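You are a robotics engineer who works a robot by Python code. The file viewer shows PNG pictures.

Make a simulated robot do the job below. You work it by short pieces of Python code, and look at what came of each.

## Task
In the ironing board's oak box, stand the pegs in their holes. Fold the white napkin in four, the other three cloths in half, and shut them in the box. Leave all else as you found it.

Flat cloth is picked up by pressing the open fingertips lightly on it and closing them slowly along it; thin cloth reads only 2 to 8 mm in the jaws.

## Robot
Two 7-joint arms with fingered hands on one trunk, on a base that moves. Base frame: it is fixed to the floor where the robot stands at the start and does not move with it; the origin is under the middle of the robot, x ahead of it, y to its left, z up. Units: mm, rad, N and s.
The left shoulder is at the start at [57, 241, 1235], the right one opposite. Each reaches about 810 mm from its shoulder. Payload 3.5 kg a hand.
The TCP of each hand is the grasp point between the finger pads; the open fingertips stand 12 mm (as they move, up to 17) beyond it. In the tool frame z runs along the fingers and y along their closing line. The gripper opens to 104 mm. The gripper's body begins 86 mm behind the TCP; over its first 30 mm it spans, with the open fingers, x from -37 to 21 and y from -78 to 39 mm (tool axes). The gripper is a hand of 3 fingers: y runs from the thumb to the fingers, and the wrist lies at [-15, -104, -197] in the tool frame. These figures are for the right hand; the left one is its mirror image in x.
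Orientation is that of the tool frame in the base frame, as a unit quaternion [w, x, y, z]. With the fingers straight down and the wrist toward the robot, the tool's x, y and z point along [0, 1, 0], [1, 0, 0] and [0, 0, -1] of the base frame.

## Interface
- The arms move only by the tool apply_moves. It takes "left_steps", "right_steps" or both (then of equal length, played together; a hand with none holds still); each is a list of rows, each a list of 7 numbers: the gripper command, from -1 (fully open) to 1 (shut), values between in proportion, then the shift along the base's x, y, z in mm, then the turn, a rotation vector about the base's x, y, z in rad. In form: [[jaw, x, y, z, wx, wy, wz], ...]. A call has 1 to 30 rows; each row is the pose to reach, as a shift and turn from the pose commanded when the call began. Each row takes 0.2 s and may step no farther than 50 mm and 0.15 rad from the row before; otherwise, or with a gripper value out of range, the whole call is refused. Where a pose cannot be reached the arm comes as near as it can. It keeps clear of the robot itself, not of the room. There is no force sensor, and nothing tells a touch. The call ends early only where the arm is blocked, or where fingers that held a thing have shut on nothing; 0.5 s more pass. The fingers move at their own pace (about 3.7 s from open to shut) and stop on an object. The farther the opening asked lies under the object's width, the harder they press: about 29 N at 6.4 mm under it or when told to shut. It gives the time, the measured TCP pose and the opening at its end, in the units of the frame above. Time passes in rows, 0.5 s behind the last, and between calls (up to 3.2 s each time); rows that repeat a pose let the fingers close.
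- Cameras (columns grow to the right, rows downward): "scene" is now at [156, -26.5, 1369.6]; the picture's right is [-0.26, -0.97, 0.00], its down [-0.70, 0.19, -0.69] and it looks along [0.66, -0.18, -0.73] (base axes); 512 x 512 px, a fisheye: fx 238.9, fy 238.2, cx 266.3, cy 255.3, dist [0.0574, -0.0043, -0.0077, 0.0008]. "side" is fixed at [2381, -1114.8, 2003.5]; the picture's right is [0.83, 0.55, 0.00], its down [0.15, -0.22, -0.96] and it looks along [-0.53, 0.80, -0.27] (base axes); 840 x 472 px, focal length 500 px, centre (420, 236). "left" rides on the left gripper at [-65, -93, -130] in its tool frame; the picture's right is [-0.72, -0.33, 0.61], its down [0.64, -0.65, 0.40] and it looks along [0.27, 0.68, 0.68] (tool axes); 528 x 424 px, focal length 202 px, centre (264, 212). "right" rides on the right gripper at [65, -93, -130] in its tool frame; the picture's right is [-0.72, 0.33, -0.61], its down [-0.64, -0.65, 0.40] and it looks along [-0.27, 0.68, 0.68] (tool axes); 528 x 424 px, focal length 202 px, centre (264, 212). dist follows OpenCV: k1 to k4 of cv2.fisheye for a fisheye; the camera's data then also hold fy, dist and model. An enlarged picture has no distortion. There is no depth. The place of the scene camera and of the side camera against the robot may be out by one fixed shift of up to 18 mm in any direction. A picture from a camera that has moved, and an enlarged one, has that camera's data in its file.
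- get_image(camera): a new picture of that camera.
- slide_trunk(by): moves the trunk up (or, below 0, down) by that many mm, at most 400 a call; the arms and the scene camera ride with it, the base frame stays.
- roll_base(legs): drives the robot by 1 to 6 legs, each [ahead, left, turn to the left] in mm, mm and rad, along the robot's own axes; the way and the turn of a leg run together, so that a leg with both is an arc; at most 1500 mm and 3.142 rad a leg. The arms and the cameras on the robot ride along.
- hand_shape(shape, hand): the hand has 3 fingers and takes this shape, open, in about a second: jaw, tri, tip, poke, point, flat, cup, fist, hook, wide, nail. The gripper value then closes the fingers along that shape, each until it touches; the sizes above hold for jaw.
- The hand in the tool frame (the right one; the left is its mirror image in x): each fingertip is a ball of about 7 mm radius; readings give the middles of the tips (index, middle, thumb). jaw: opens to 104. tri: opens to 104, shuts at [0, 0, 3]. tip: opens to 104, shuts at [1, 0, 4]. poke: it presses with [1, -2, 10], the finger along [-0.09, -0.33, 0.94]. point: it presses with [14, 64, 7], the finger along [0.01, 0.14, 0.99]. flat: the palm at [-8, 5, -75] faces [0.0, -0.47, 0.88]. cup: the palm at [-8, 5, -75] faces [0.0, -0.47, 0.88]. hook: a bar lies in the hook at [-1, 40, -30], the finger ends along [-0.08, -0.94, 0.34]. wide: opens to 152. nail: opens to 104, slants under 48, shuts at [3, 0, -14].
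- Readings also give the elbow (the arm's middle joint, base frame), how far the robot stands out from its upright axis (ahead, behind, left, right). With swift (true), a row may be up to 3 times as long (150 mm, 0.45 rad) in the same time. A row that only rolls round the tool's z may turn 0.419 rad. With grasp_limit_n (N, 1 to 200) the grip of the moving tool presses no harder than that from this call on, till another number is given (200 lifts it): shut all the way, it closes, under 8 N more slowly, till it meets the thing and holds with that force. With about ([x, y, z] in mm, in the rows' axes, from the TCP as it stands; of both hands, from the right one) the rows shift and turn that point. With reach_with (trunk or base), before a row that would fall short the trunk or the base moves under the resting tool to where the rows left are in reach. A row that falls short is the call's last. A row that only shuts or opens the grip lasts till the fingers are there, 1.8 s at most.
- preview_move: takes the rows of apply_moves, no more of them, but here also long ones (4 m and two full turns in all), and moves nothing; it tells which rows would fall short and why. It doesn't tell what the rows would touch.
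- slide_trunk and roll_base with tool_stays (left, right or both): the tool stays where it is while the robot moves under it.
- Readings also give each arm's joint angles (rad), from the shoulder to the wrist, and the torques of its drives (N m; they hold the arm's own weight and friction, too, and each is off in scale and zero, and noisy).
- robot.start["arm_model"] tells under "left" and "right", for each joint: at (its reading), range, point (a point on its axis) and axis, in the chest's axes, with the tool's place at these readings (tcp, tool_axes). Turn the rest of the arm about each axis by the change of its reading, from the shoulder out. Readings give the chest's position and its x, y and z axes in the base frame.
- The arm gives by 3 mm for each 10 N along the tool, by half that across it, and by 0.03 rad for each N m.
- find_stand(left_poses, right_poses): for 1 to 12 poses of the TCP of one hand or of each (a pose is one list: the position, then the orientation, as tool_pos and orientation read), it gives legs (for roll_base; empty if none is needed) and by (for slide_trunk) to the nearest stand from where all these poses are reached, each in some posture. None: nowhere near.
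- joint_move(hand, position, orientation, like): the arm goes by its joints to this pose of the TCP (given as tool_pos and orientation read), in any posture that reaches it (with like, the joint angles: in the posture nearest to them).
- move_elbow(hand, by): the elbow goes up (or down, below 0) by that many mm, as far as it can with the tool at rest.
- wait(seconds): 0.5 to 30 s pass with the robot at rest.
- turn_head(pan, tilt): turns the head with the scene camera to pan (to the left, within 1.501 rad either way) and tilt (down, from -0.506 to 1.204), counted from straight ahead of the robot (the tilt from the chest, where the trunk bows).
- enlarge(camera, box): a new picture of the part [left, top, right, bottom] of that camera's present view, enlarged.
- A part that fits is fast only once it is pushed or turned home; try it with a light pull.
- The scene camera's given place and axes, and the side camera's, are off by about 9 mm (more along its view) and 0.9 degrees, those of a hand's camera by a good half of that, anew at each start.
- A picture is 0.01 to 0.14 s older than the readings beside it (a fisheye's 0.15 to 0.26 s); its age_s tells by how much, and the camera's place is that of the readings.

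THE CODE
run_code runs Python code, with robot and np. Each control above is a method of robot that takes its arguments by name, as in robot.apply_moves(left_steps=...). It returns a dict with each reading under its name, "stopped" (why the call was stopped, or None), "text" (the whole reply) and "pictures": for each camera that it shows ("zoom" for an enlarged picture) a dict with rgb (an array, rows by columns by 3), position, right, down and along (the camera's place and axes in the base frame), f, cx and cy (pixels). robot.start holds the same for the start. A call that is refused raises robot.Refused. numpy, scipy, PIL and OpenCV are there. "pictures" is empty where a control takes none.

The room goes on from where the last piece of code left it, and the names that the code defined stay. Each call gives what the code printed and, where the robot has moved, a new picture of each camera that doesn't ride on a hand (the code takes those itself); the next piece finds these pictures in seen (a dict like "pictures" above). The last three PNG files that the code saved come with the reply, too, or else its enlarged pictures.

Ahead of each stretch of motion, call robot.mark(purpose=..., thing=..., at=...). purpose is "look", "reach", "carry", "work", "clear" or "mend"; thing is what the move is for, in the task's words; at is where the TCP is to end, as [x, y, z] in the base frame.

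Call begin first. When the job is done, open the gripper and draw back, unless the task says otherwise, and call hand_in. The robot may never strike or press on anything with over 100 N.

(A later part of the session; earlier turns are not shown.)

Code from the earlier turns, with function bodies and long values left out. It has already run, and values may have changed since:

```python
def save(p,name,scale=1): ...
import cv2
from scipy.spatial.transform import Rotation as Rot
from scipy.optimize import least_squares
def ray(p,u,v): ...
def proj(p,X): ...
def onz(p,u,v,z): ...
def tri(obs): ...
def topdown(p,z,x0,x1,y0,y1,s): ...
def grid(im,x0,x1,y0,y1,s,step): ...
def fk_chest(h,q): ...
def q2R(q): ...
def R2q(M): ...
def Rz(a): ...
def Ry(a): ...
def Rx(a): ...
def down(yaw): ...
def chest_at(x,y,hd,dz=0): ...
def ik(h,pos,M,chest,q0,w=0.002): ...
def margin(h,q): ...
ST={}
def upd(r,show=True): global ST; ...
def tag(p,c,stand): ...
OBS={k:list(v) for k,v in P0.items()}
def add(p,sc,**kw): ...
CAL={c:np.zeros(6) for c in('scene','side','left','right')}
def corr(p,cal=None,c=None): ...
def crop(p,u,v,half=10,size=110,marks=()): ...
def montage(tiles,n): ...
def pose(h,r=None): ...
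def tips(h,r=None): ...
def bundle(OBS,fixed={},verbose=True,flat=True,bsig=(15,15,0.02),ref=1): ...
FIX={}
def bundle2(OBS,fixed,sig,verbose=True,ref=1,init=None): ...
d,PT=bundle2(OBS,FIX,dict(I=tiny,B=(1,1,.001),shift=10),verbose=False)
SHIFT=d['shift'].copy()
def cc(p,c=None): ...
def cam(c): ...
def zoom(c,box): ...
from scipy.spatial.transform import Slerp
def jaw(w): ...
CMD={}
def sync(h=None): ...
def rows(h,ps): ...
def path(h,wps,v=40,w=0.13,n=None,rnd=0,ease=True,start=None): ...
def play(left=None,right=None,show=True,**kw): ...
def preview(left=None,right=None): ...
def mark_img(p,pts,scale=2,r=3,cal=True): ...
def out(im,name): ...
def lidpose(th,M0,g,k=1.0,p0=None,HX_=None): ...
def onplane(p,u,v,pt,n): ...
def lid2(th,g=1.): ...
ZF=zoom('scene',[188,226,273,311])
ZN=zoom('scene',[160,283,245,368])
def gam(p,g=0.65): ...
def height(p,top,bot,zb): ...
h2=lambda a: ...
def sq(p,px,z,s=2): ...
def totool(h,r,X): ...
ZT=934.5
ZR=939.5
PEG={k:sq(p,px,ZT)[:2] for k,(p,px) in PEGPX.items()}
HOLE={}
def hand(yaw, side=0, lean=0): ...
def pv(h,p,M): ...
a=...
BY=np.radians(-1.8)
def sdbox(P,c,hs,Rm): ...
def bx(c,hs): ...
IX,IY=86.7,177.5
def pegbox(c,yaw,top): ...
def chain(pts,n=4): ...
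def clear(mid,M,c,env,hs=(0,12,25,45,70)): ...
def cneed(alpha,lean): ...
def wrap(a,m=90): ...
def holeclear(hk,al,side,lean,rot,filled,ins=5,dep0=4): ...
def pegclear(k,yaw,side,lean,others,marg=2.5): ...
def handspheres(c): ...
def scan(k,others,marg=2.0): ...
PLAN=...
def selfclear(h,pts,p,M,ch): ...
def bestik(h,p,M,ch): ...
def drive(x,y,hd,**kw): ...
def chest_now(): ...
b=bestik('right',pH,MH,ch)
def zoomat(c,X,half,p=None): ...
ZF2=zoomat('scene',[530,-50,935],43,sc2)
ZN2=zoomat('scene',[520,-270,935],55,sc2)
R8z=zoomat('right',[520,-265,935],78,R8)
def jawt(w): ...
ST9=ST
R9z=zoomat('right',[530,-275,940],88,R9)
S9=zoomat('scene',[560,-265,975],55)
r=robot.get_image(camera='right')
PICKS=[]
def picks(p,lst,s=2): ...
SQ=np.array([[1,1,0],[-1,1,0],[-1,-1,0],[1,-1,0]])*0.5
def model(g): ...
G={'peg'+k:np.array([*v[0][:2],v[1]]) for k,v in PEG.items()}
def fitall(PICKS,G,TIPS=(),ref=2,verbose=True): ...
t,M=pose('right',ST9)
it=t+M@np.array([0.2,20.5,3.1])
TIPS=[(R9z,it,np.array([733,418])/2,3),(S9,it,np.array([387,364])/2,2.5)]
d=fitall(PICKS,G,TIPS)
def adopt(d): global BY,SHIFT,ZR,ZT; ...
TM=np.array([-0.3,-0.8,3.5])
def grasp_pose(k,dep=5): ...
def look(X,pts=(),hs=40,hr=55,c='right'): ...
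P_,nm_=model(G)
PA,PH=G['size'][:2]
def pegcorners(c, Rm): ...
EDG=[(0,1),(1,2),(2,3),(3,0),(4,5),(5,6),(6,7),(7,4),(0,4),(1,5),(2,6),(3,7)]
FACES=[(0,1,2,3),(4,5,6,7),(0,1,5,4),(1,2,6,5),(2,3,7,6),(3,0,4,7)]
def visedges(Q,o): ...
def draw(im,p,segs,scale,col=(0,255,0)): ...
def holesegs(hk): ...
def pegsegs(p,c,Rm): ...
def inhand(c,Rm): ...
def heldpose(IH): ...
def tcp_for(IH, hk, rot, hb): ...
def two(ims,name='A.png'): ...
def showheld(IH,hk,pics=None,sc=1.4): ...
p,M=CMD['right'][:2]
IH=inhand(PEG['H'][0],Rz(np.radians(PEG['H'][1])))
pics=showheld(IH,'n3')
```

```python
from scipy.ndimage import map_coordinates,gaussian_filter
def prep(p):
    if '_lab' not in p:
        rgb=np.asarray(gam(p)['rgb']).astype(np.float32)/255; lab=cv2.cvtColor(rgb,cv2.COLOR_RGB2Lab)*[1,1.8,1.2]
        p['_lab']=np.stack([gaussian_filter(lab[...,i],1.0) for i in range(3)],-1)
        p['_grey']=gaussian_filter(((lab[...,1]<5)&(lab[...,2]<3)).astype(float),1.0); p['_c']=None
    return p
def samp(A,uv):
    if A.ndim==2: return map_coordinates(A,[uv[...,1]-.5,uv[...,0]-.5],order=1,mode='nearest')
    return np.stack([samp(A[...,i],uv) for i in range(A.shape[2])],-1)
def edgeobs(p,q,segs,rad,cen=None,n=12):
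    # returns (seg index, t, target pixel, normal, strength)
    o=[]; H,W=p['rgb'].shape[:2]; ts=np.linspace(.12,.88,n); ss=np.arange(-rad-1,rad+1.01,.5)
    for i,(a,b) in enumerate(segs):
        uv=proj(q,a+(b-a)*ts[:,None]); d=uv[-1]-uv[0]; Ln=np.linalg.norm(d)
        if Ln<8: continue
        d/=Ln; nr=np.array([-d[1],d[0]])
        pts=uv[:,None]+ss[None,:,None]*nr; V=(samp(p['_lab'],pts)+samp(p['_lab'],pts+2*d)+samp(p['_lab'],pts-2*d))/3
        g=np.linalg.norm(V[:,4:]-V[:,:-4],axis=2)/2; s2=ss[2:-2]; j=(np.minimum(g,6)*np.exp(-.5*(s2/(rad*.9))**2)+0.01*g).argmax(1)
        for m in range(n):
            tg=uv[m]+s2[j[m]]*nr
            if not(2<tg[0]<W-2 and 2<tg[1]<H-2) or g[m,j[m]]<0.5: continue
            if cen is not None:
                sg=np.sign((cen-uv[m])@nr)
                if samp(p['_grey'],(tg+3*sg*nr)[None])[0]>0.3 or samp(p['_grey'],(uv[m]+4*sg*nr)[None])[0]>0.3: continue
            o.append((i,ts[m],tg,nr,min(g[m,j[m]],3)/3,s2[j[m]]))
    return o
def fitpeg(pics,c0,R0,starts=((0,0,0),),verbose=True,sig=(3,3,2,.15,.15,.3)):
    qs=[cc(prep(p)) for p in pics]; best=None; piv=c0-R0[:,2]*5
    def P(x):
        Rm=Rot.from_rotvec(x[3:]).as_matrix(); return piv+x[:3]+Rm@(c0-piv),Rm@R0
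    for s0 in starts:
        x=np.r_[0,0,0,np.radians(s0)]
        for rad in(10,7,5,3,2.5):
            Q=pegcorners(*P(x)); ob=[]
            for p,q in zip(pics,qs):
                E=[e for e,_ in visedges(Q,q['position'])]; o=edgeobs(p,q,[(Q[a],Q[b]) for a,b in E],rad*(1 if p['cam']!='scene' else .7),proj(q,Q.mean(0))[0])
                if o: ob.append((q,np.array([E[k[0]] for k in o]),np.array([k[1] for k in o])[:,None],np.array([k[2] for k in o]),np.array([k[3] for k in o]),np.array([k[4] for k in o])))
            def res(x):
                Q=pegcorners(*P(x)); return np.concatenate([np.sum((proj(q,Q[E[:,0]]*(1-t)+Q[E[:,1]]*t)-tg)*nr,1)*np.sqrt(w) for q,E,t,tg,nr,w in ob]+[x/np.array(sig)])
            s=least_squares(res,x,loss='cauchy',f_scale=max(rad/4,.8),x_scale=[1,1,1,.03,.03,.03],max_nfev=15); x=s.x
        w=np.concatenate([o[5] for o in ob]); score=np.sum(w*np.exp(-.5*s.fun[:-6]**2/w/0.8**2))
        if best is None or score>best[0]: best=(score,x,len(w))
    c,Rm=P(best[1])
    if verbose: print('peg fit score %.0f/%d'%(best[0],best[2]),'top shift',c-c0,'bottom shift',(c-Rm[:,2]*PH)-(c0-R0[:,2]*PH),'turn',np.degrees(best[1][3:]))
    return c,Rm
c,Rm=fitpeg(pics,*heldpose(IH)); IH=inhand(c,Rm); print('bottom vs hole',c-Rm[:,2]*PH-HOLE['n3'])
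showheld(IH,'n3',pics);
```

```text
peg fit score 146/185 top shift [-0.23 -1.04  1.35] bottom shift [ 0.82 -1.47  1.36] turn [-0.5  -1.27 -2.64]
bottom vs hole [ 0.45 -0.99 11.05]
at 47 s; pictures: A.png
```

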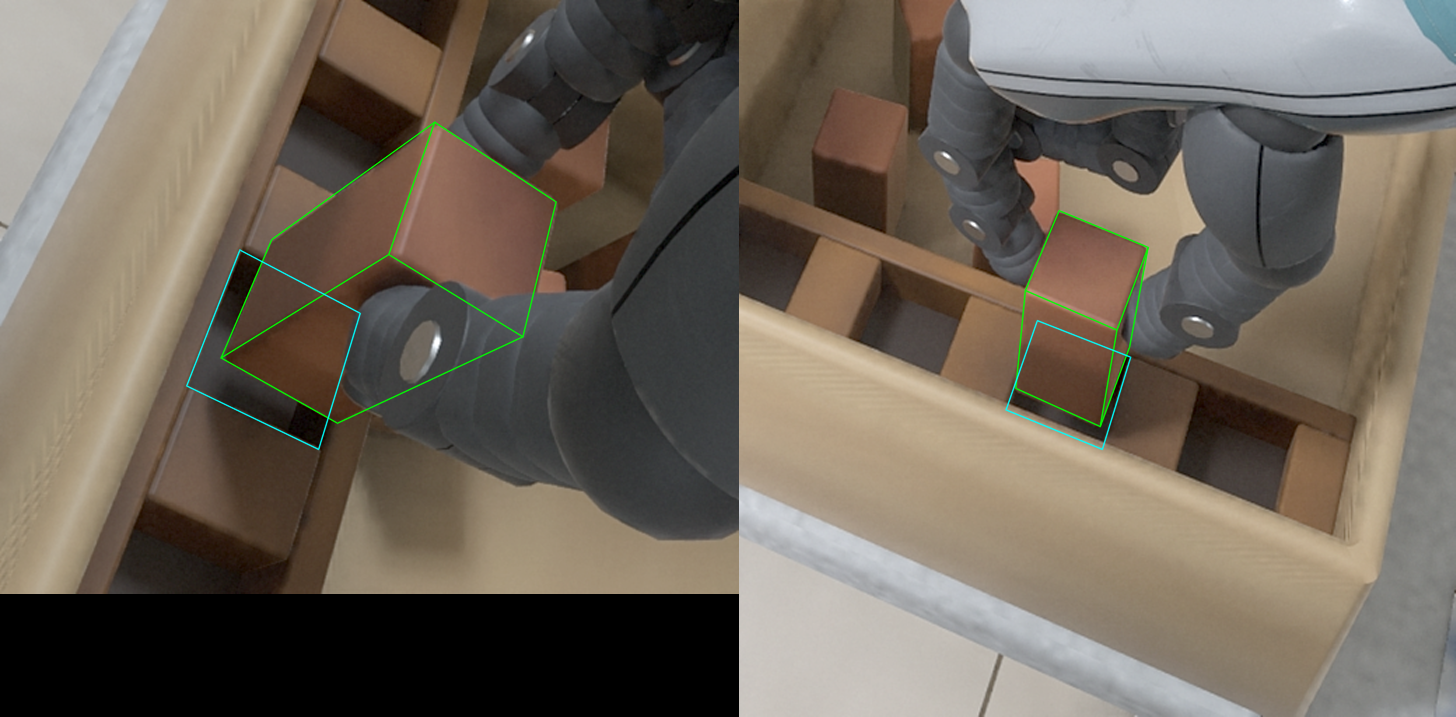

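```python
def insert(IH,hk,rot,depth,off=(0,0,0)):
    p1,M1=tcp_for(IH,hk,rot,4); p2,_=tcp_for(IH,hk,rot,-depth); p1=p1+off;p2=p2+off
    robot.mark(purpose='carry',thing='peg',at=[float(a) for a in p2])
    n=int(np.ceil((depth+4)/4.5))
    play(right=[[(CMD['right'][0]+p1)/2+np.r_[(p1-CMD['right'][0])[:2]*.4,0],M1,1.],[p1,M1,1.]]+[[p1+(p2-p1)*(i+1)/n,M1,1.] for i in range(n)])
    c0,R0=heldpose(IH); X=c0-R0[:,2]*PH*.5; pics=(zoomat('right',X,48),zoomat('scene',X,40))
    c,Rm=fitpeg(pics if SCENE_OK else pics[:1],c0,R0); b=c-Rm[:,2]*PH-HOLE[hk]; print('foot vs hole',b)
    return pics,(np.linalg.norm(c-c0)<2.5 and b[2]<-depth+2.5 and pose('right')[0][2]-p2[2]<1.2)
def release(w=26,side=(0,0,0)):
    p,M,_=CMD['right']; robot.mark(purpose='clear',thing='peg',at=[float(a) for a in p+[0,0,30]])
    play(right=[[p,M,jawt(w)]],show=False)
def to_peg(k,dep,w=26.5,zsafe=1000,hover=16):
    p0,M0,g0=CMD['right']; p,M=grasp_pose(k,dep); robot.mark(purpose='reach',thing='peg',at=[float(a) for a in p])
    up=np.r_[p0[:2],max(zsafe,p0[2]+18)]
    play(right=path('right',[[up,M0,g0],[np.r_[p[:2],zsafe-10],M,jawt(w)],[p+[0,0,hover],M,jawt(w)]],v=28,rnd=0.5))
    print(ST['right_fingertips'],ST['right_grip_width'])
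SCENE_OK=True; TM=np.array([0,0,3.4])
pics,ok=insert(IH,'n3',180,12.5); print(ok)
if ok:
    release(26.5); to_peg('G',4,zsafe=995)
    a=zoomat('right',(PEG['G'][0]+HOLE['n3'])/2,70); b=zoomat('scene',(PEG['G'][0]+HOLE['n3'])/2,45)
    ims=[]
    for p in(a,b):
        im=mark_img(gam(p),tips('right'),1.4); draw(im,p,pegsegs(p,PEG['G'][0],Rz(np.radians(PEG['G'][1])))); draw(im,p,pegsegs(p,HOLE['n3']+[0,0,32],Rz(BY))); ims.append(im)
    two(ims)
else: showheld(IH,'n3',pics)
```

```text
t 48.1 right [ 541.8 -299.5  969.4] err [-0.04  0.29  0.02] [-0.   0.1  0.1] w 17.5 q [1.421, 0.681, -1.56, 2.178, 1.175, -0.897, 0.374] elb [933.0, -255.0, 1171.0] chest [606.8, -615.6, 1236.4]
peg fit score 120/180 top shift [-0.15 -0.01  0.06] bottom shift [ 0.06 -1.17  0.07] turn [-1.4  -0.24  1.31]
foot vs hole [ -0.02  -0.89 -12.41]
True
t 51.6 right [ 515.9 -254.9  949.2] err [-0.32  0.27 -0.71] [-0.   0.1  0.4] w 24.8 q [1.459, 0.571, -1.623, 1.97, 1.285, -0.82, -0.199] elb [901.0, -245.0, 1175.0] chest [606.8, -615.7, 1236.6]
[[0.3, 21.3, 4.2], [-8.7, -4.3, -47.5], [-0.1, -21.2, 3.2]] 24.8
Traceback (most recent call last):
  File "code38", line 24, in <module>
    im=mark_img(gam(p),tips('right'),1.4); draw(im,p,pegsegs(p,PEG['G'][0],Rz(np.radians(PEG['G'][1])))); draw(im,p,pegsegs(p,HOLE['n3']+[0,0,32],Rz(BY))); ims.append(im)
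                                           ~~~~^^^^^^^^^^^^^^^^^^^^^^^^^^^^^^^^^^^^^^^^^^^^^^^^^^^^^^^^^
TypeError: draw() missing 1 required positional argument: 'scale'
at 52 s; pictures: scene, side, 110_zoom.png, 114_zoom.png, 116_zoom.png
```

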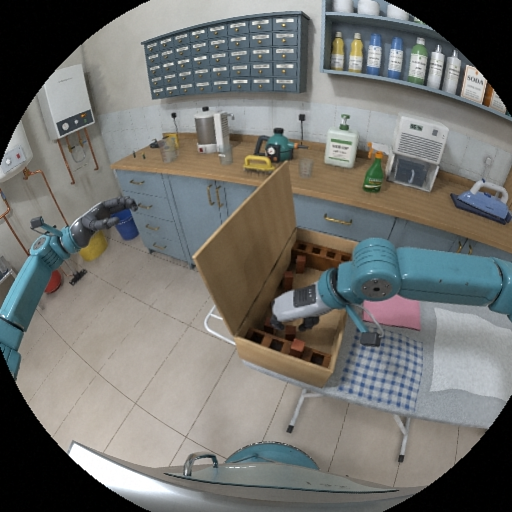

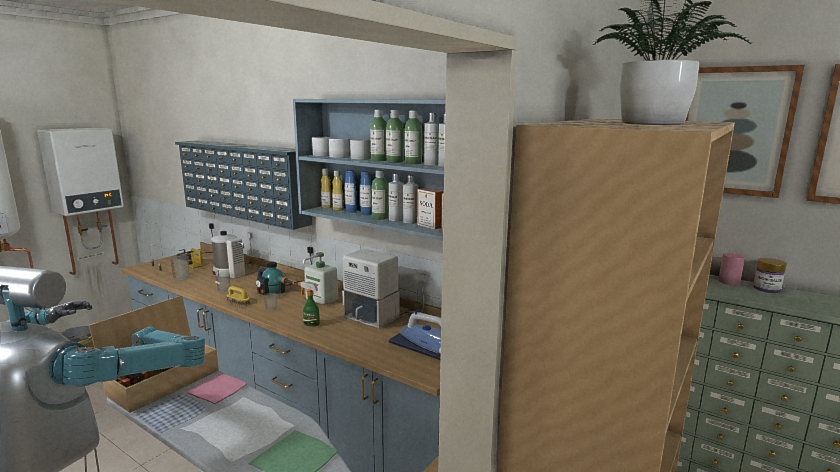

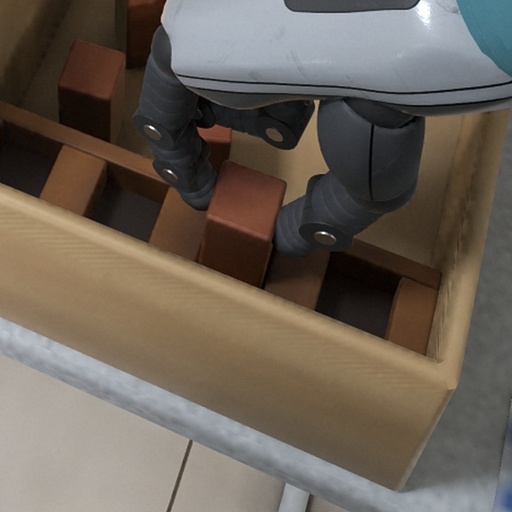

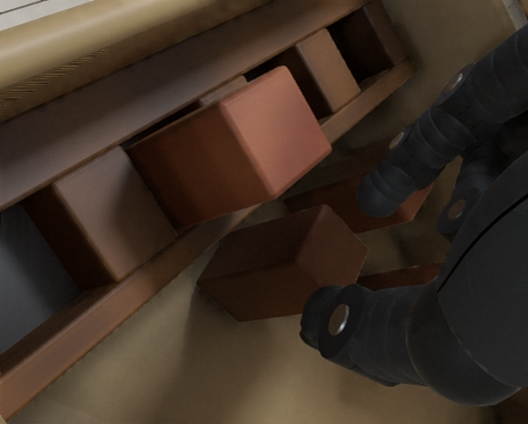

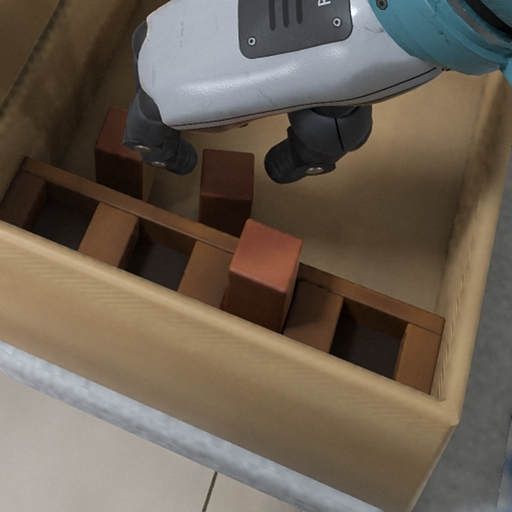

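```python
BC=np.array([*G['rack'][:2],0]); RB=Rz(BY)
ENV=[bx([-IX-3.5,0,928],[3.5,IY+7,49]),bx([IX+3.5,0,928],[3.5,IY+7,49]),bx([0,IY+3.5,928],[IX,3.5,49]),bx([0,-IY-3.5,928],[IX,3.5,49]),bx([0,IY-23,911.5],[IX,23,26.5]),bx([0,-IY+23,911.5],[IX,23,26.5])]
Rl=RB@Ry(-np.radians(100)); ENV.append((BC+RB@np.array([-95,0,983.])+Rl@np.array([94,0,-1.5]),np.array([94,184.5,3.5]),Rl))
FILLED=['n3']; LEFT=list('GFEDCBA')
def envnow(skip=()): return ENV+[pegbox(*PEG[o],ZT) for o in LEFT if o not in skip]+[pegbox(HOLE[o],np.degrees(BY),ZR+32) for o in FILLED]
def pathclear(ps,IH=None,skip=(),c=19.5,start=None):
    env=envnow(skip); o=[];o2=[]; S=handspheres(c); W=[start or CMD['right']]+list(ps)
    for a,b in zip(W[:-1],W[1:]):
        for t in(.5,1):
            p=a[0]+(b[0]-a[0])*t; M=Rot.from_rotvec(Rot.from_matrix(b[1]@a[1].T).as_rotvec()*t).as_matrix()@a[1]
            P=S[:,:3]@M.T+p; o.append(min((sdbox(P,*e)-S[:,3]).min() for e in env))
            if IH is not None:
                Q=pegcorners(p+M@IH[0],M@IH[1]); Q=np.vstack([Q]+[Q[i]+(Q[j]-Q[i])*s for i,j in EDG for s in(.25,.5,.75)]); o2.append(min(sdbox(Q,*e).min() for e in env))
    print('clear hand',np.array(o[1::2]).round(0),'min',round(min(o),1))
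    if o2: print('clear peg ',np.array(o2[1::2]).round(0),'min',round(min(o2),1))
    return min(o),(min(o2) if o2 else None)
def pick(k,dep,w=None,via=None,hb=10,lift=62,go=True):
    global IH
    p,M=grasp_pose(k,dep); hk,rot=PLAN[k][3:]; g=CMD['right'][2] if w is None else jawt(w)
    dn=path('right',[[p,M,g]],v=10); IH0=(M.T@(PEG[k][0]-p),M.T@Rz(np.radians(PEG[k][1])))
    p2,M2=tcp_for(IH0,hk,rot,hb); top=np.r_[p[:2],p[2]+lift]
    wp=[[top,M,1.]]+([[np.r_[via,max(top[2],p2[2]+6)],Slerp([0,1],Rot.from_matrix([M,M2]))(.6).as_matrix(),1.]] if via is not None else [])+[[np.r_[p2[:2],max(top[2],p2[2]+8)],M2,1.],[p2,M2,1.]]
    ps=path('right',wp,v=24,rnd=0.45,start=[p,M,1.])
    a=pathclear(dn,skip=[k]); b=pathclear(ps,IH0,skip=[k],c=17,start=[p,M,1.])
    if not go or a[0]<-0.5 or b[0]<0 or b[1]<2: print('not going'); return None
    robot.mark(purpose='reach',thing='peg',at=[float(x) for x in p])
    play(right=dn,show=False); play(right=[[p,M,1.]],grasp_limit_n=8); print(ST['right_fingertips'])
    if not 13<ST['right_grip_width']<27: print('bad grip'); return None
    IH=inhand(PEG[k][0],Rz(np.radians(PEG[k][1]))); robot.mark(purpose='carry',thing='peg',at=[float(x) for x in p2-[0,0,hb+8]])
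    play(right=ps); LEFT.remove(k); return True
def refit(hk,scene=True,starts=((0,0,0),)):
    global IH
    c0,R0=heldpose(IH); X=c0-R0[:,2]*PH*.6; pics=(zoomat('right',X,48),zoomat('scene',X,40))
    c,Rm=fitpeg(pics if scene else pics[:1],c0,R0,starts); IH=inhand(c,Rm); print('foot vs hole',c-Rm[:,2]*PH-HOLE[hk]); showheld(IH,hk,pics); return pics
print('H in hole:'); fitpeg((a,b),HOLE['n3']+[0,0,32],Rz(BY)); print('G:'); fitpeg((a,b),PEG['G'][0],Rz(np.radians(PEG['G'][1])))
if pick('G',3.5,via=[578,-258]): pics=refit('n4',scene=False)
```

```text
H in hole:
peg fit score 91/135 top shift [ 0.49 -0.52  2.4 ] bottom shift [ 0.55 -0.39  2.4 ] turn [ 0.15 -0.07  0.8 ]
G:
peg fit score 106/174 top shift [-0.36  0.57  0.55] bottom shift [-0.16  1.1   0.55] turn [ 0.64 -0.23 -2.07]
clear hand [12. 10.  7.  6.] min 5.9
clear hand [11. 23. 35. 38. 37. 35. 34. 34. 35. 30. 26. 23. 22. 23. 24. 24. 21. 15. 11.] min 8.6
clear peg  [13. 13. 13. 17. 19. 19. 19. 18. 18. 18. 18. 18. 15. 14. 14. 13. 13. 13. 10.] min 9.8
t 54.1 right [ 516.1 -255.5  933.7] err [-0.12 -0.33 -0.71] [-0.1  0.3  0.2] w 15.2 q [1.428, 0.567, -1.637, 1.955, 1.251, -0.799, -0.202] elb [900.0, -247.0, 1166.0] chest [606.9, -615.7, 1236.6]
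[[0.9, 14.7, 4.2], [-8.9, -4.9, -53.3], [-0.4, -17.3, 2.4]]
t 58.4 right [ 584.  -302.   995.2] err [ 0.16  0.32 -0.21] [-0.   0.1  0.1] w 15.2 q [1.695, 0.176, -1.745, 2.246, 1.112, -1.986, 2.248] elb [781.0, -236.0, 1235.0] chest [606.8, -615.6, 1236.4]
peg fit score 56/85 top shift [-0.29 -2.82  2.23] bottom shift [-0.19 -2.99  2.23] turn [-0.2  -0.11  1.36]
foot vs hole [ 0.11 -3.12 12.72]
at 58 s; pictures: scene, side, A.png
```

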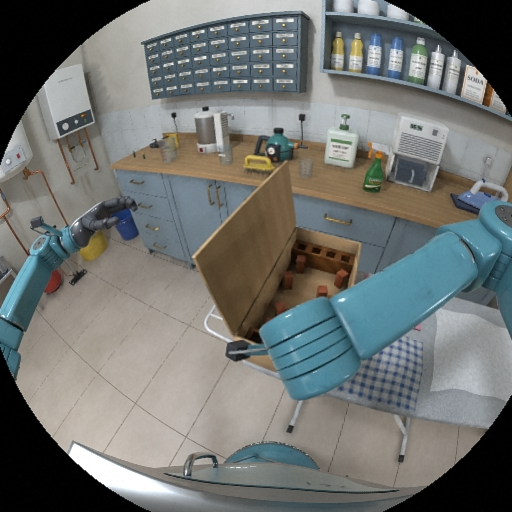

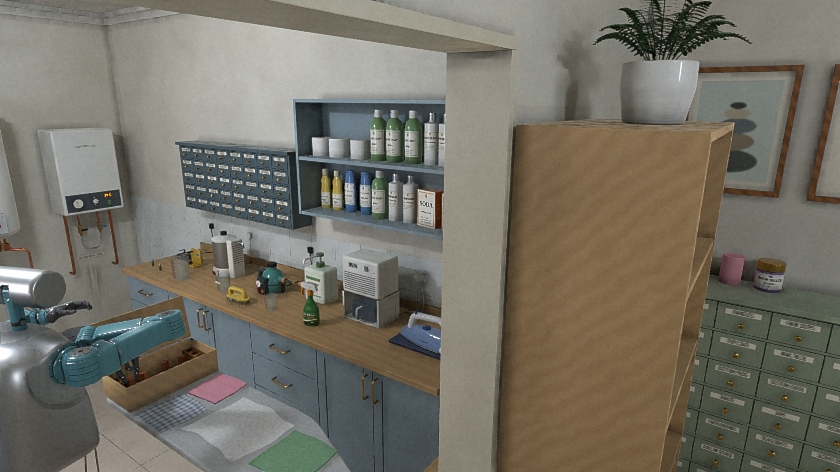

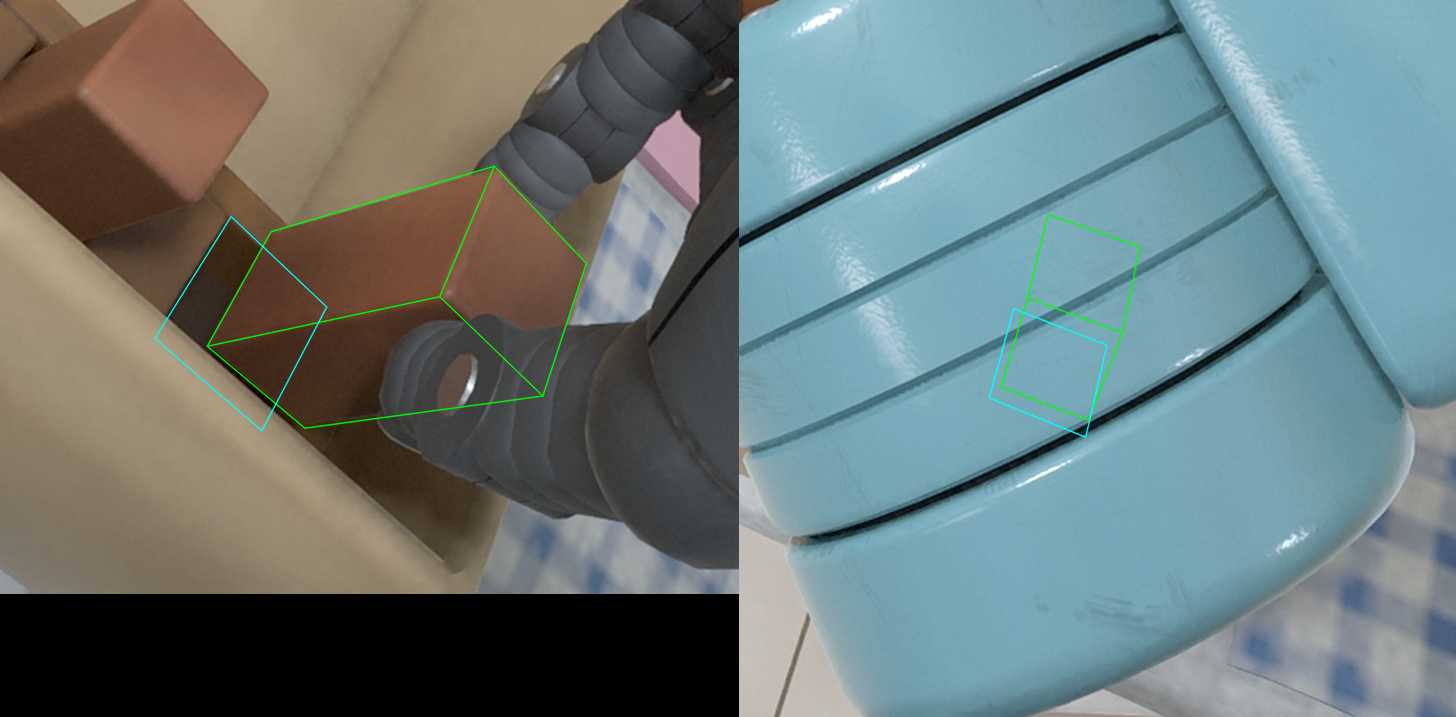

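```python
pG,MG=grasp_pose('G',3.5); pG=np.array([516.1,-255.5,933.7]); IH0=(MG.T@(PEG['G'][0]-pG),MG.T@Rz(np.radians(PEG['G'][1])))
c0,R0=heldpose(IH0); print(c0-R0[:,2]*PH-HOLE['n4'])
c,Rm=fitpeg(pics[:1],c0,R0,sig=(3,3,.03,.15,.15,.3)); print('foot',c-Rm[:,2]*PH-HOLE['n4'])
w=zoomat('right',(c+HOLE['n3'])/2,65)
cH,RH=fitpeg([w],HOLE['n3']+[0,0,33],Rz(BY),sig=(3,3,.03,.15,.15,.3))
im=mark_img(gam(w,0.55),[],2.2); draw(im,w,pegsegs(w,c,Rm),2.2); draw(im,w,pegsegs(w,cH,RH),2.2)
for hk in('n2','n3','n4'): draw(im,w,holesegs(hk),2.2,(0,255,255))
out(im,'A.png')
sd=zoomat('side',c-[0,0,15],22); im=mark_img(gam(sd),[],1); draw(im,sd,pegsegs(sd,c,Rm),1); draw(im,sd,pegsegs(sd,cH,RH),1); out(im,'B.png')
```

```text
[ 0.34  0.11 10.49]
peg fit score 57/86 top shift [ 1.79 -0.69 -0.  ] bottom shift [ 0.69 -2.17  0.04] turn [-1.76  1.34  1.58]
foot [ 1.03 -2.06 10.53]
peg fit score 70/98 top shift [-0.97 -0.   -0.  ] bottom shift [0.44 1.43 0.04] turn [ 1.72 -1.69 -0.3 ]
at 58 s; pictures: A.png, B.png
```

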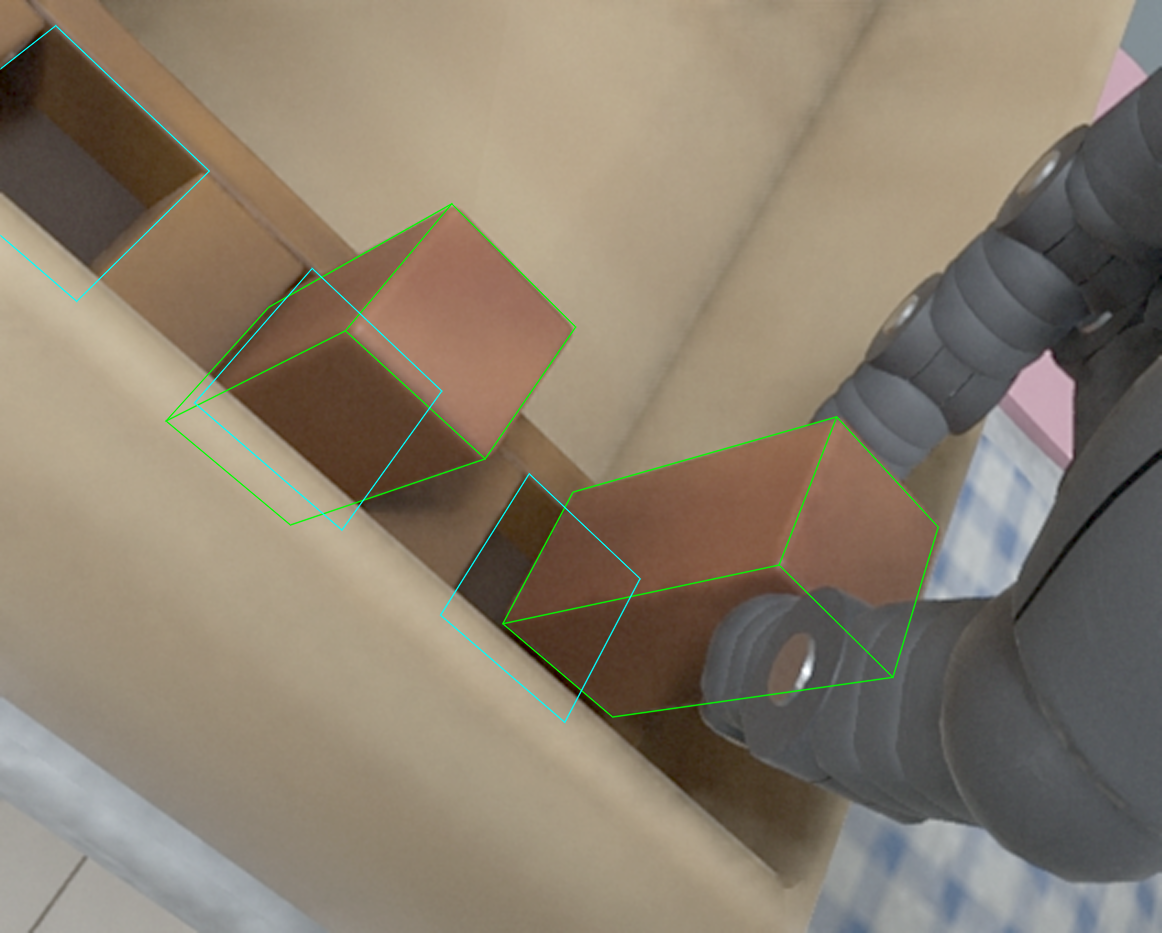

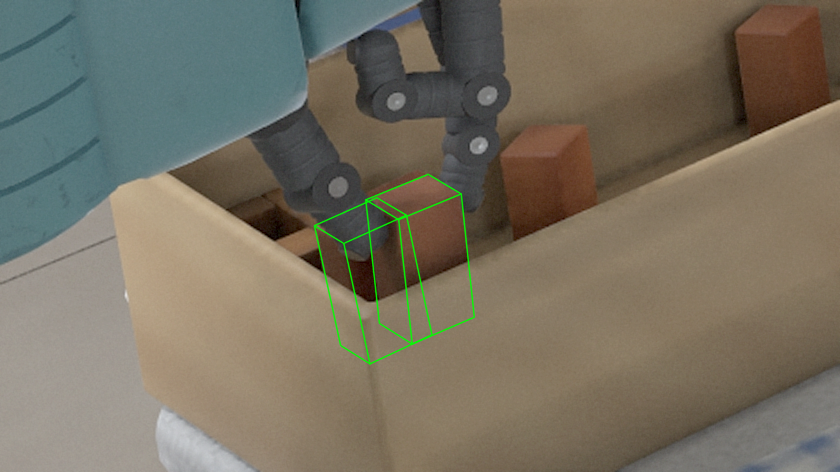

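```python
IH=inhand(c0+[0.8,-1.8,0],R0)
_fp=fitpeg
def fitpeg(pics,c0,R0,starts=((0,0,0),),verbose=True,sig=None):
    return _fp(pics,c0,R0,starts,verbose,sig or ((3,3,.03,.03,.03,.3) if len(pics)==1 else (3,3,.08,.15,.15,.3)))
SCENE_OK=False
pics,ok=insert(IH,'n4',90,6); print(ok); showheld(IH,'n4',pics[:1]);
```

```text
t 59.8 right [ 582.7 -300.2  978.4] err [-0.06  0.11 -0.31] [-0.   0.1  0.2] w 15.2 q [1.803, 0.136, -1.888, 2.229, 1.147, -1.831, 2.318] elb [770.0, -240.0, 1264.0] chest [606.7, -615.5, 1236.0]
peg fit score 41/68 top shift [0.44 0.87 0.  ] bottom shift [1.12 1.15 0.01] turn [ 0.34 -0.82  1.4 ]
foot vs hole [ 0.96  1.26 -6.3 ]
True
at 60 s; pictures: scene, side, A.png
```

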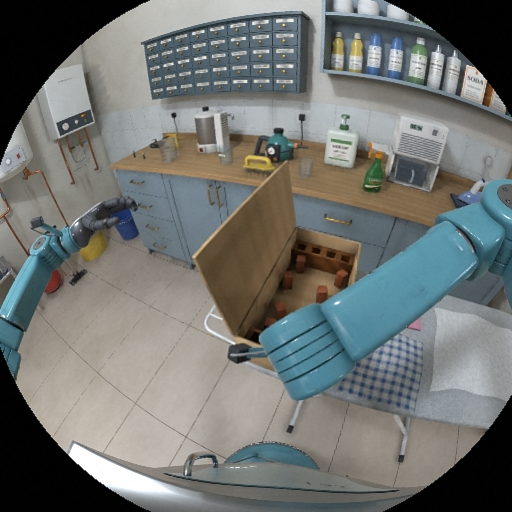

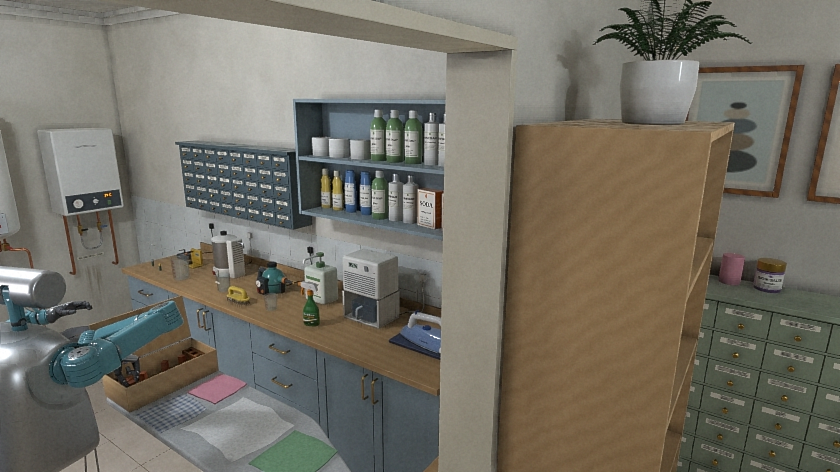

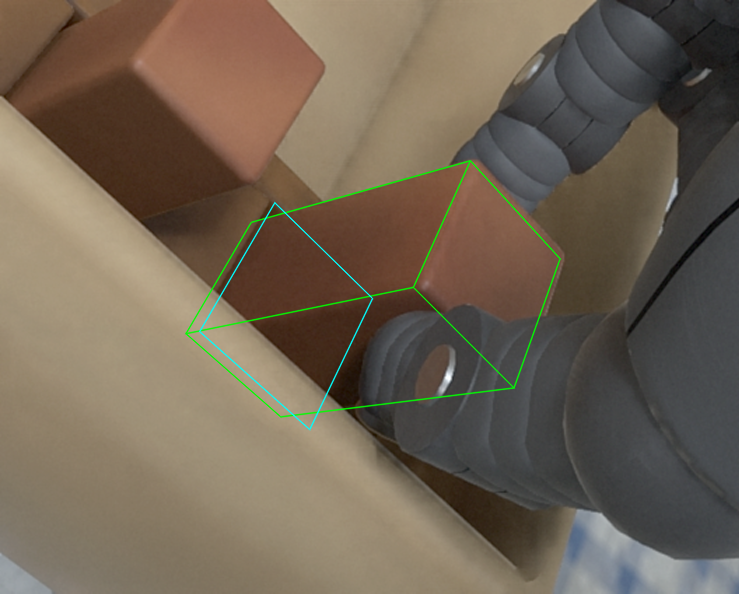

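```python
release(23.5); FILLED.append('n4')
def to_peg(k,dep,w=26.5,zsafe=1000,hover=16,go=True):
    p0,M0,g0=CMD['right']; p,M=grasp_pose(k,dep)
    up=np.r_[p0[:2],max(zsafe,p0[2]+18)]
    ps=path('right',[[up,M0,g0],[np.r_[p[:2],zsafe-10],M,jawt(w)],[p+[0,0,hover],M,jawt(w)]],v=30,w=0.135,rnd=0.5)
    a=pathclear(ps[1:],start=ps[0])[0]; b=pathclear([[p,M,0]],start=ps[-1],skip=[k],c=20)[0]
    if not go or a<1: print('not going'); return False
    robot.mark(purpose='reach',thing='peg',at=[float(x) for x in p])
    play(right=ps); print(ST['right_fingertips'],ST['right_grip_width']); return True
def checkpegs(X,items,hr=70,hs=45,fit=True):
    a=zoomat('right',X,hr); b=zoomat('scene',X,hs); ims=[mark_img(gam(p),tips('right'),1.3) for p in(a,b)]
    for k in items:
        c,Rm=(PEG[k][0],Rz(np.radians(PEG[k][1]))) if k in PEG else (HOLE[k]+[0,0,33],Rz(BY))
        if fit: print(k,end=' '); _fp((a,b),c,Rm)
        for im,p in zip(ims,(a,b)): draw(im,p,pegsegs(p,c,Rm),1.3)
    two(ims)
if to_peg('F',3.5,w=26.5,zsafe=1005): checkpegs([505,-280,950],['F','n3','n4'],hr=85,hs=50)
```

```text
clear hand [17. 20. 21. 22. 21. 19. 18. 17. 17. 19. 23. 29. 27. 22. 16.  9.  5.  2.] min 2.0
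clear hand [3.] min 3.3
t 65.4 right [ 470.6 -252.2  945.7] err [-0.06  0.43 -0.37] [-0.1 -0.   0.4] w 27.6 q [1.859, 0.386, -2.234, 1.972, 0.171, -0.234, 1.054] elb [850.0, -234.0, 1271.0] chest [606.9, -615.9, 1237.3]
[[0.4, 20.1, 3.9], [-9.3, -2.8, -46.5], [-0.1, -21.0, 3.1]] 27.6
F peg fit score 99/153 top shift [-0.51 -1.73  0.7 ] bottom shift [-0.32 -1.89  0.7 ] turn [-0.2  -0.22  0.  ]
n3 peg fit score 105/170 top shift [-0.87 -2.45  0.66] bottom shift [-1.07 -1.15  0.68] turn [ 1.56  0.26 -1.13]
n4 peg fit score 78/98 top shift [-1.79 -3.99  4.78] bottom shift [-0.86  1.62  5.12] turn [ 6.72 -1.24  2.03]
at 65 s; pictures: scene, side, A.png
```

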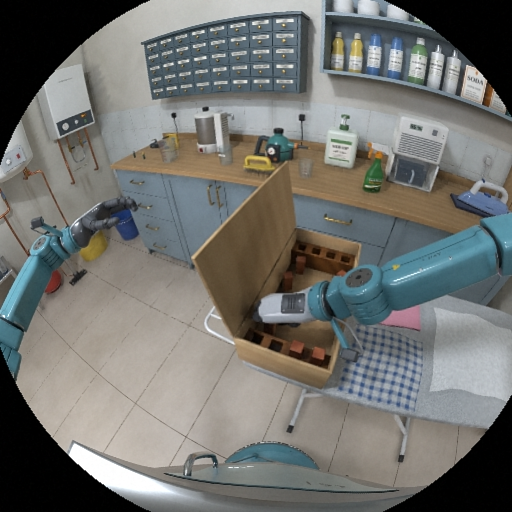

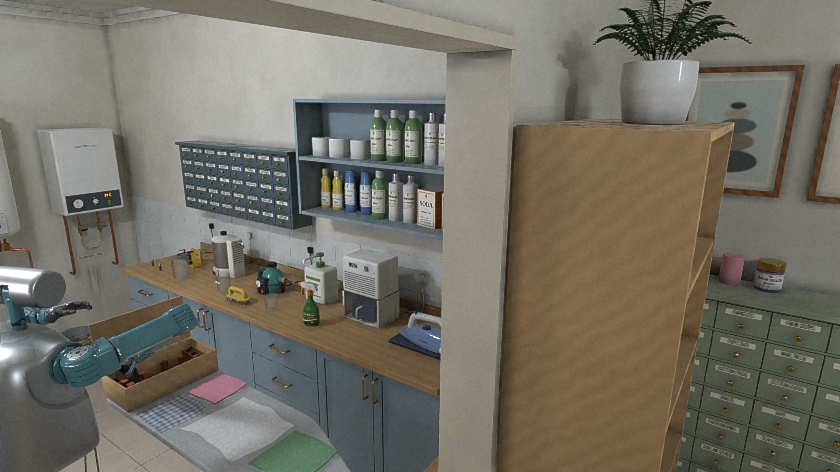

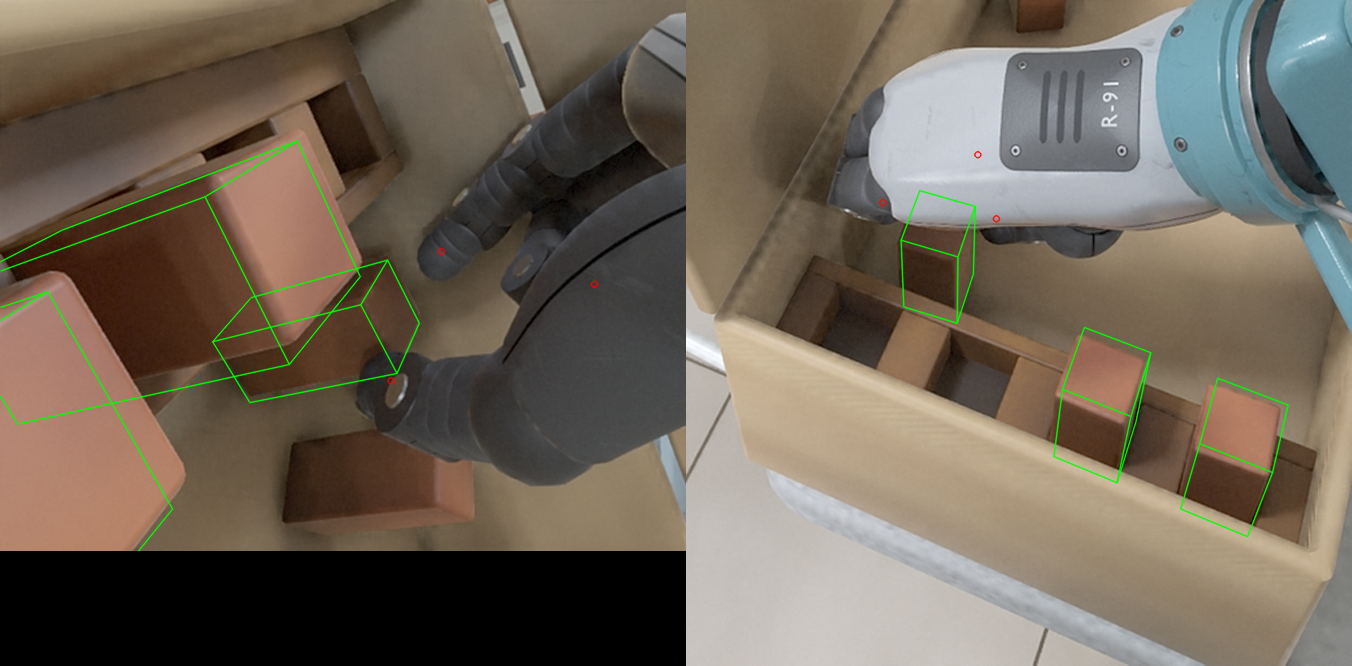

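```python
def fitholes(p,hks,verbose=True,z=None):
    q=cc(prep(p)); segs=[]
    for hk in hks:
        s=holesegs(hk); segs+=[s[i] for i in range(4) if not(hk[0]=='n' and i==2)]
    x=np.zeros(2)
    for rad in(8,5,3,2.5):
        sh=np.r_[x,0]; o=edgeobs(p,q,[(a+sh,b+sh) for a,b in segs],rad)
        X=np.array([segs[k[0]][0]*(1-k[1])+segs[k[0]][1]*k[1] for k in o]); tg=np.array([k[2] for k in o]); nr=np.array([k[3] for k in o]); w=np.array([k[4] for k in o])
        s=least_squares(lambda x:np.sum((proj(q,X+np.r_[x,0])-tg)*nr,1)*np.sqrt(w),x,loss='cauchy',f_scale=1); x=s.x
    if verbose: print('holes',hks,p['cam'],'shift',x,'inliers',int((np.abs(s.fun)<1).sum()),'/',len(o))
    return x
def flow(p0,p1,pts,z,half=14):
    # shift (mm, in the plane z) of patches about pts between two pictures
    o=[]
    for X in pts:
        a=(X[0]-half,X[0]+half,X[1]-half,X[1]+half,4); i0=topdown(cc(p0),z,*a); a2=(a[0]-6,a[1]+6,a[2]-6,a[3]+6,4); i1=topdown(cc(p1),z,*a2)
        f=lambda i:cv2.GaussianBlur(np.log(i.astype(np.float32).mean(2)+5),(0,0),1.5)-cv2.GaussianBlur(np.log(i.astype(np.float32).mean(2)+5),(0,0),6)
        R_=cv2.matchTemplate(f(i1),f(i0),cv2.TM_CCOEFF_NORMED); _,mx,_,(c,r)=cv2.minMaxLoc(R_); o.append([-(r-24)/4,-(c-24)/4,mx])
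    return np.array(o)
Zn=zoomat('scene',[520,-270,935],55); Zf=zoomat('scene',[530,-50,935],43)
fitholes(ZN2,['n1','n2']); fitholes(Zn,['n1','n2']); fitholes(ZF2,['f1','f2','f3','f4']); fitholes(Zf,['f1','f2','f3','f4'])
CORN=[BC+RB@np.array([sx*90,sy*181,977]) for sx,sy in((-1,-1),(1,-1),(1,1))]
print(flow(ZN2,Zn,CORN[:2],977),flow(ZF2,Zf,CORN[2:],977))
sd=zoomat('side',HOLE['n4']+[-20,0,30],22); im=mark_img(gam(sd),[],1)
for k in('n3','n4'): draw(im,sd,pegsegs(sd,HOLE[k]+[0,0,33],Rz(BY)),1)
z=zoomat('scene',HOLE['n4']+[-20,0,30],22); two([im,mark_img(gam(z),[],1.2)])
```

```text
holes ['n1', 'n2'] scene shift [ 0.14 -0.  ] inliers 72 / 72
holes ['n1', 'n2'] scene shift [-0.83 -1.68] inliers 72 / 72
holes ['f1', 'f2', 'f3', 'f4'] scene shift [-0.12 -0.72] inliers 188 / 192
holes ['f1', 'f2', 'f3', 'f4'] scene shift [-0.15 -2.34] inliers 189 / 192
[[-0.25 -1.    0.95]
 [-1.25 -2.25  0.83]] [[-0.5   0.25  0.99]]
at 65 s; pictures: A.png
```

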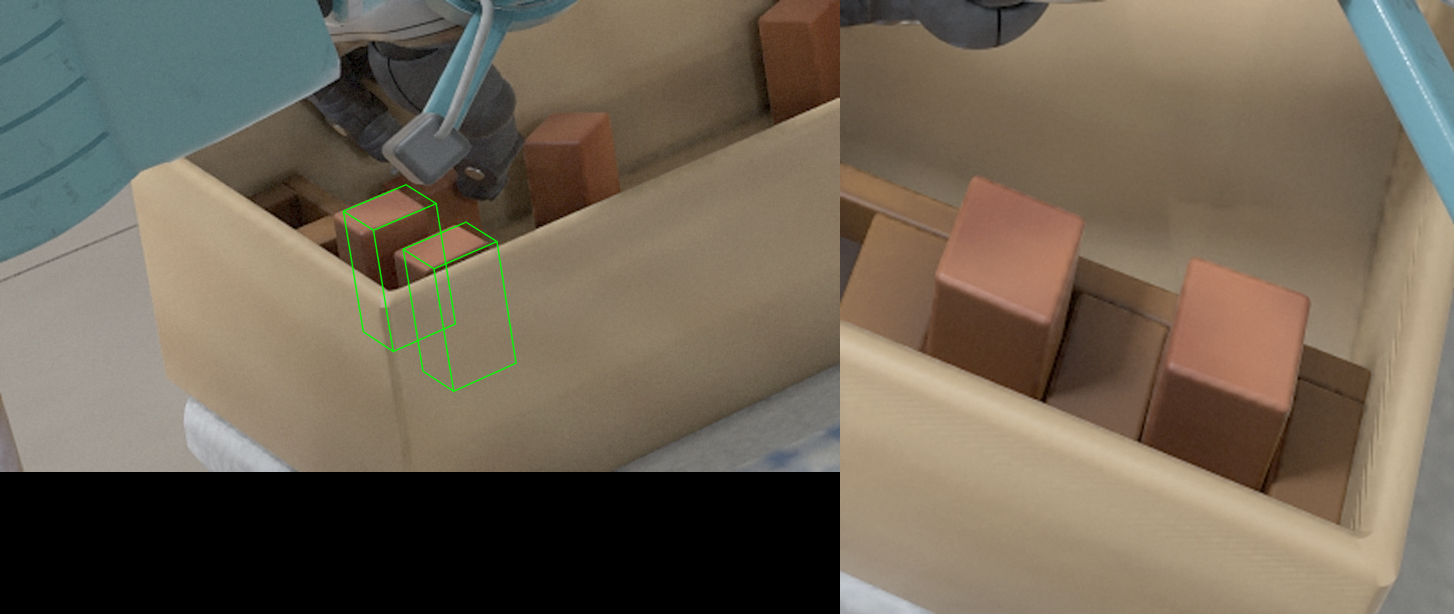

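```python
def movebox(dn,df):
    global BY,BC,RB,ENV
    dn=np.array(dn,float);df=np.array(df,float); da=-(df[0]-dn[0])/301.; t=np.r_[(dn+df)/2,0]; c=BC.copy(); f=lambda X:Rz(da)@(X-c)+c+t
    for k in HOLE: HOLE[k]=f(HOLE[k])
    for k in PEG: PEG[k]=(f(PEG[k][0]),PEG[k][1]+np.degrees(da))
    ENV=[(f(a),b,Rz(da)@r) for a,b,r in ENV]; BY+=da; RB=Rz(BY); BC=f(BC)
movebox([-0.95,-1.7],[-0.05,-1.6])
SCENE_OK=True
if pick('F',3.5,lift=64): pics=refit('n2',starts=((0,0,0),(0,0,10),(0,10,0),(0,-10,0),(0,10,10)))
```

```text
clear hand [5. 4. 4. 4.] min 3.7
clear hand [ 4.  7. 12. 22. 28. 18. 14.] min 3.7
clear peg  [16. 16. 15. 14. 16. 13. 10.] min 9.8
t 67.8 right [ 470.  -253.4  930. ] err [ 0.15  0.71 -0.06] [-0.1 -0.   0.3] w 20.5 q [1.803, 0.384, -2.224, 1.95, 0.145, -0.244, 1.038] elb [849.0, -233.0, 1255.0] chest [606.9, -615.9, 1237.3]
[[-0.5, 15.3, 3.0], [-8.3, -2.4, -53.3], [0.0, -17.4, 2.8]]
t 69.7 right [ 500.7 -302.1  990.7] err [-0.01  0.15 -0.37] [-0.3  0.   0.2] w 20.2 q [2.002, 0.452, -2.227, 2.295, 0.215, -0.489, 1.152] elb [872.0, -243.0, 1308.0] chest [606.8, -615.6, 1236.4]
peg fit score 86/133 top shift [2.67 0.21 1.26] bottom shift [ 0.31 -2.17  1.39] turn [-2.72  2.99  5.53]
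foot vs hole [ 0.1  -2.85 11.08]
at 70 s; pictures: scene, side, A.png
```

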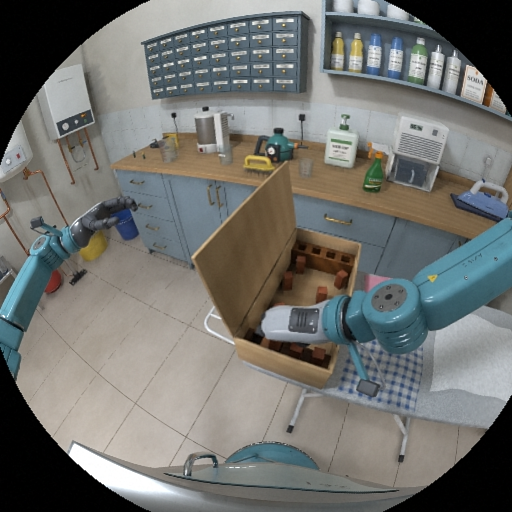

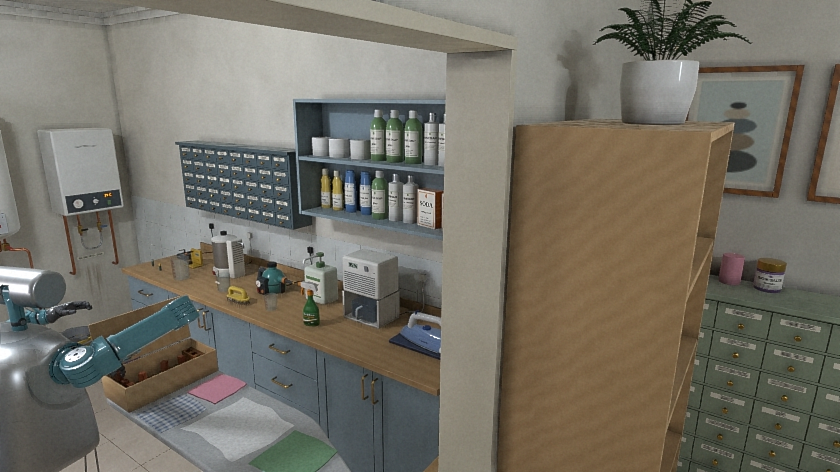

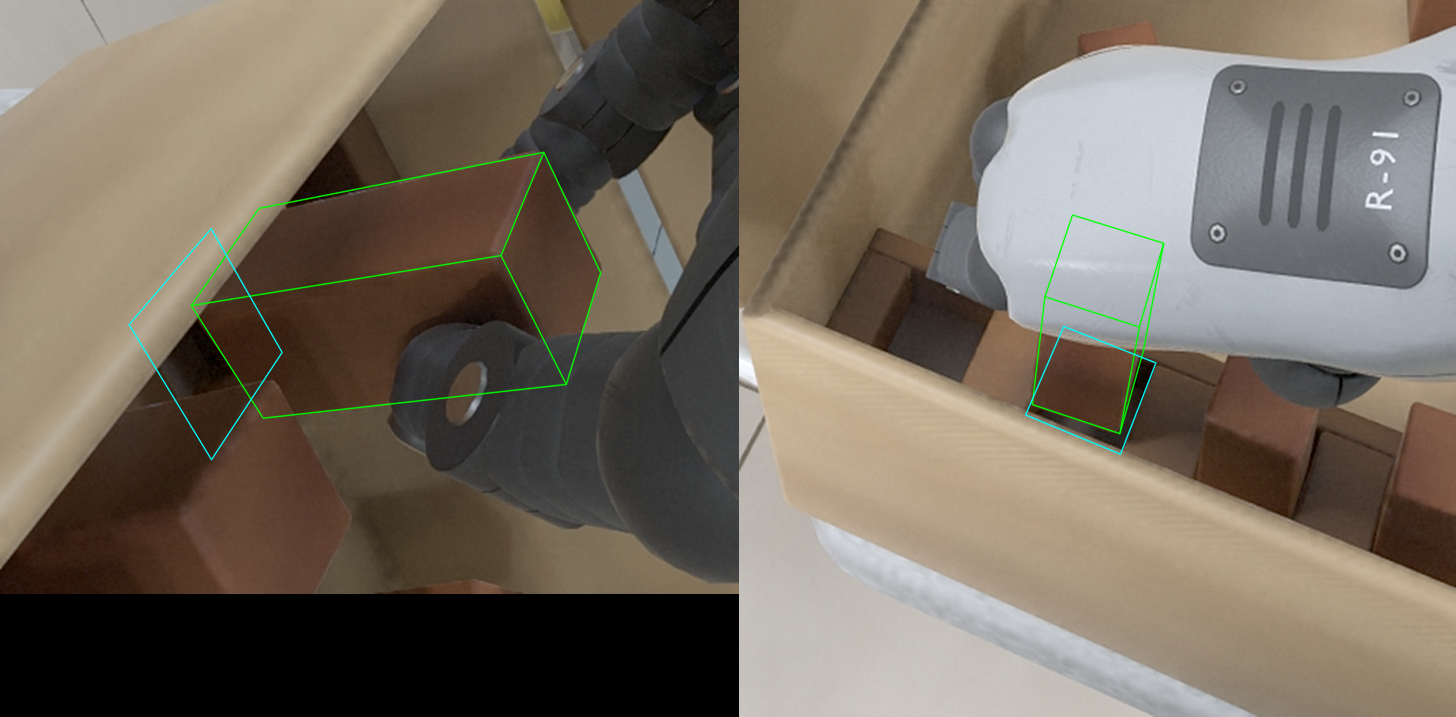

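```python
for dep in(3,5,7):
    p,M=tcp_for(IH,'n2',180,-dep); print(dep,p); pathclear([[p,M,1]],c=16.5,start=[p,M,1]); pathclear([[p,M,1]],c=19.5,start=[p,M,1])
z=zoomat('right',heldpose(IH)[0]-[0,0,20],36); sd=zoomat('side',heldpose(IH)[0],22)
im=mark_img(gam(sd),tips('right'),1); draw(im,sd,pegsegs(sd,*heldpose(IH)),1); two([mark_img(gam(z,.45),[],1.5),im])
```

```text
3 [ 498.51 -301.35  976.65]
clear hand [6.] min 6.2
clear hand [4.] min 3.8
5 [ 498.51 -301.35  974.65]
clear hand [5.] min 4.9
clear hand [2.] min 2.4
7 [ 498.51 -301.35  972.65]
clear hand [3.] min 3.4
clear hand [1.] min 1.3
at 70 s; pictures: A.png
```

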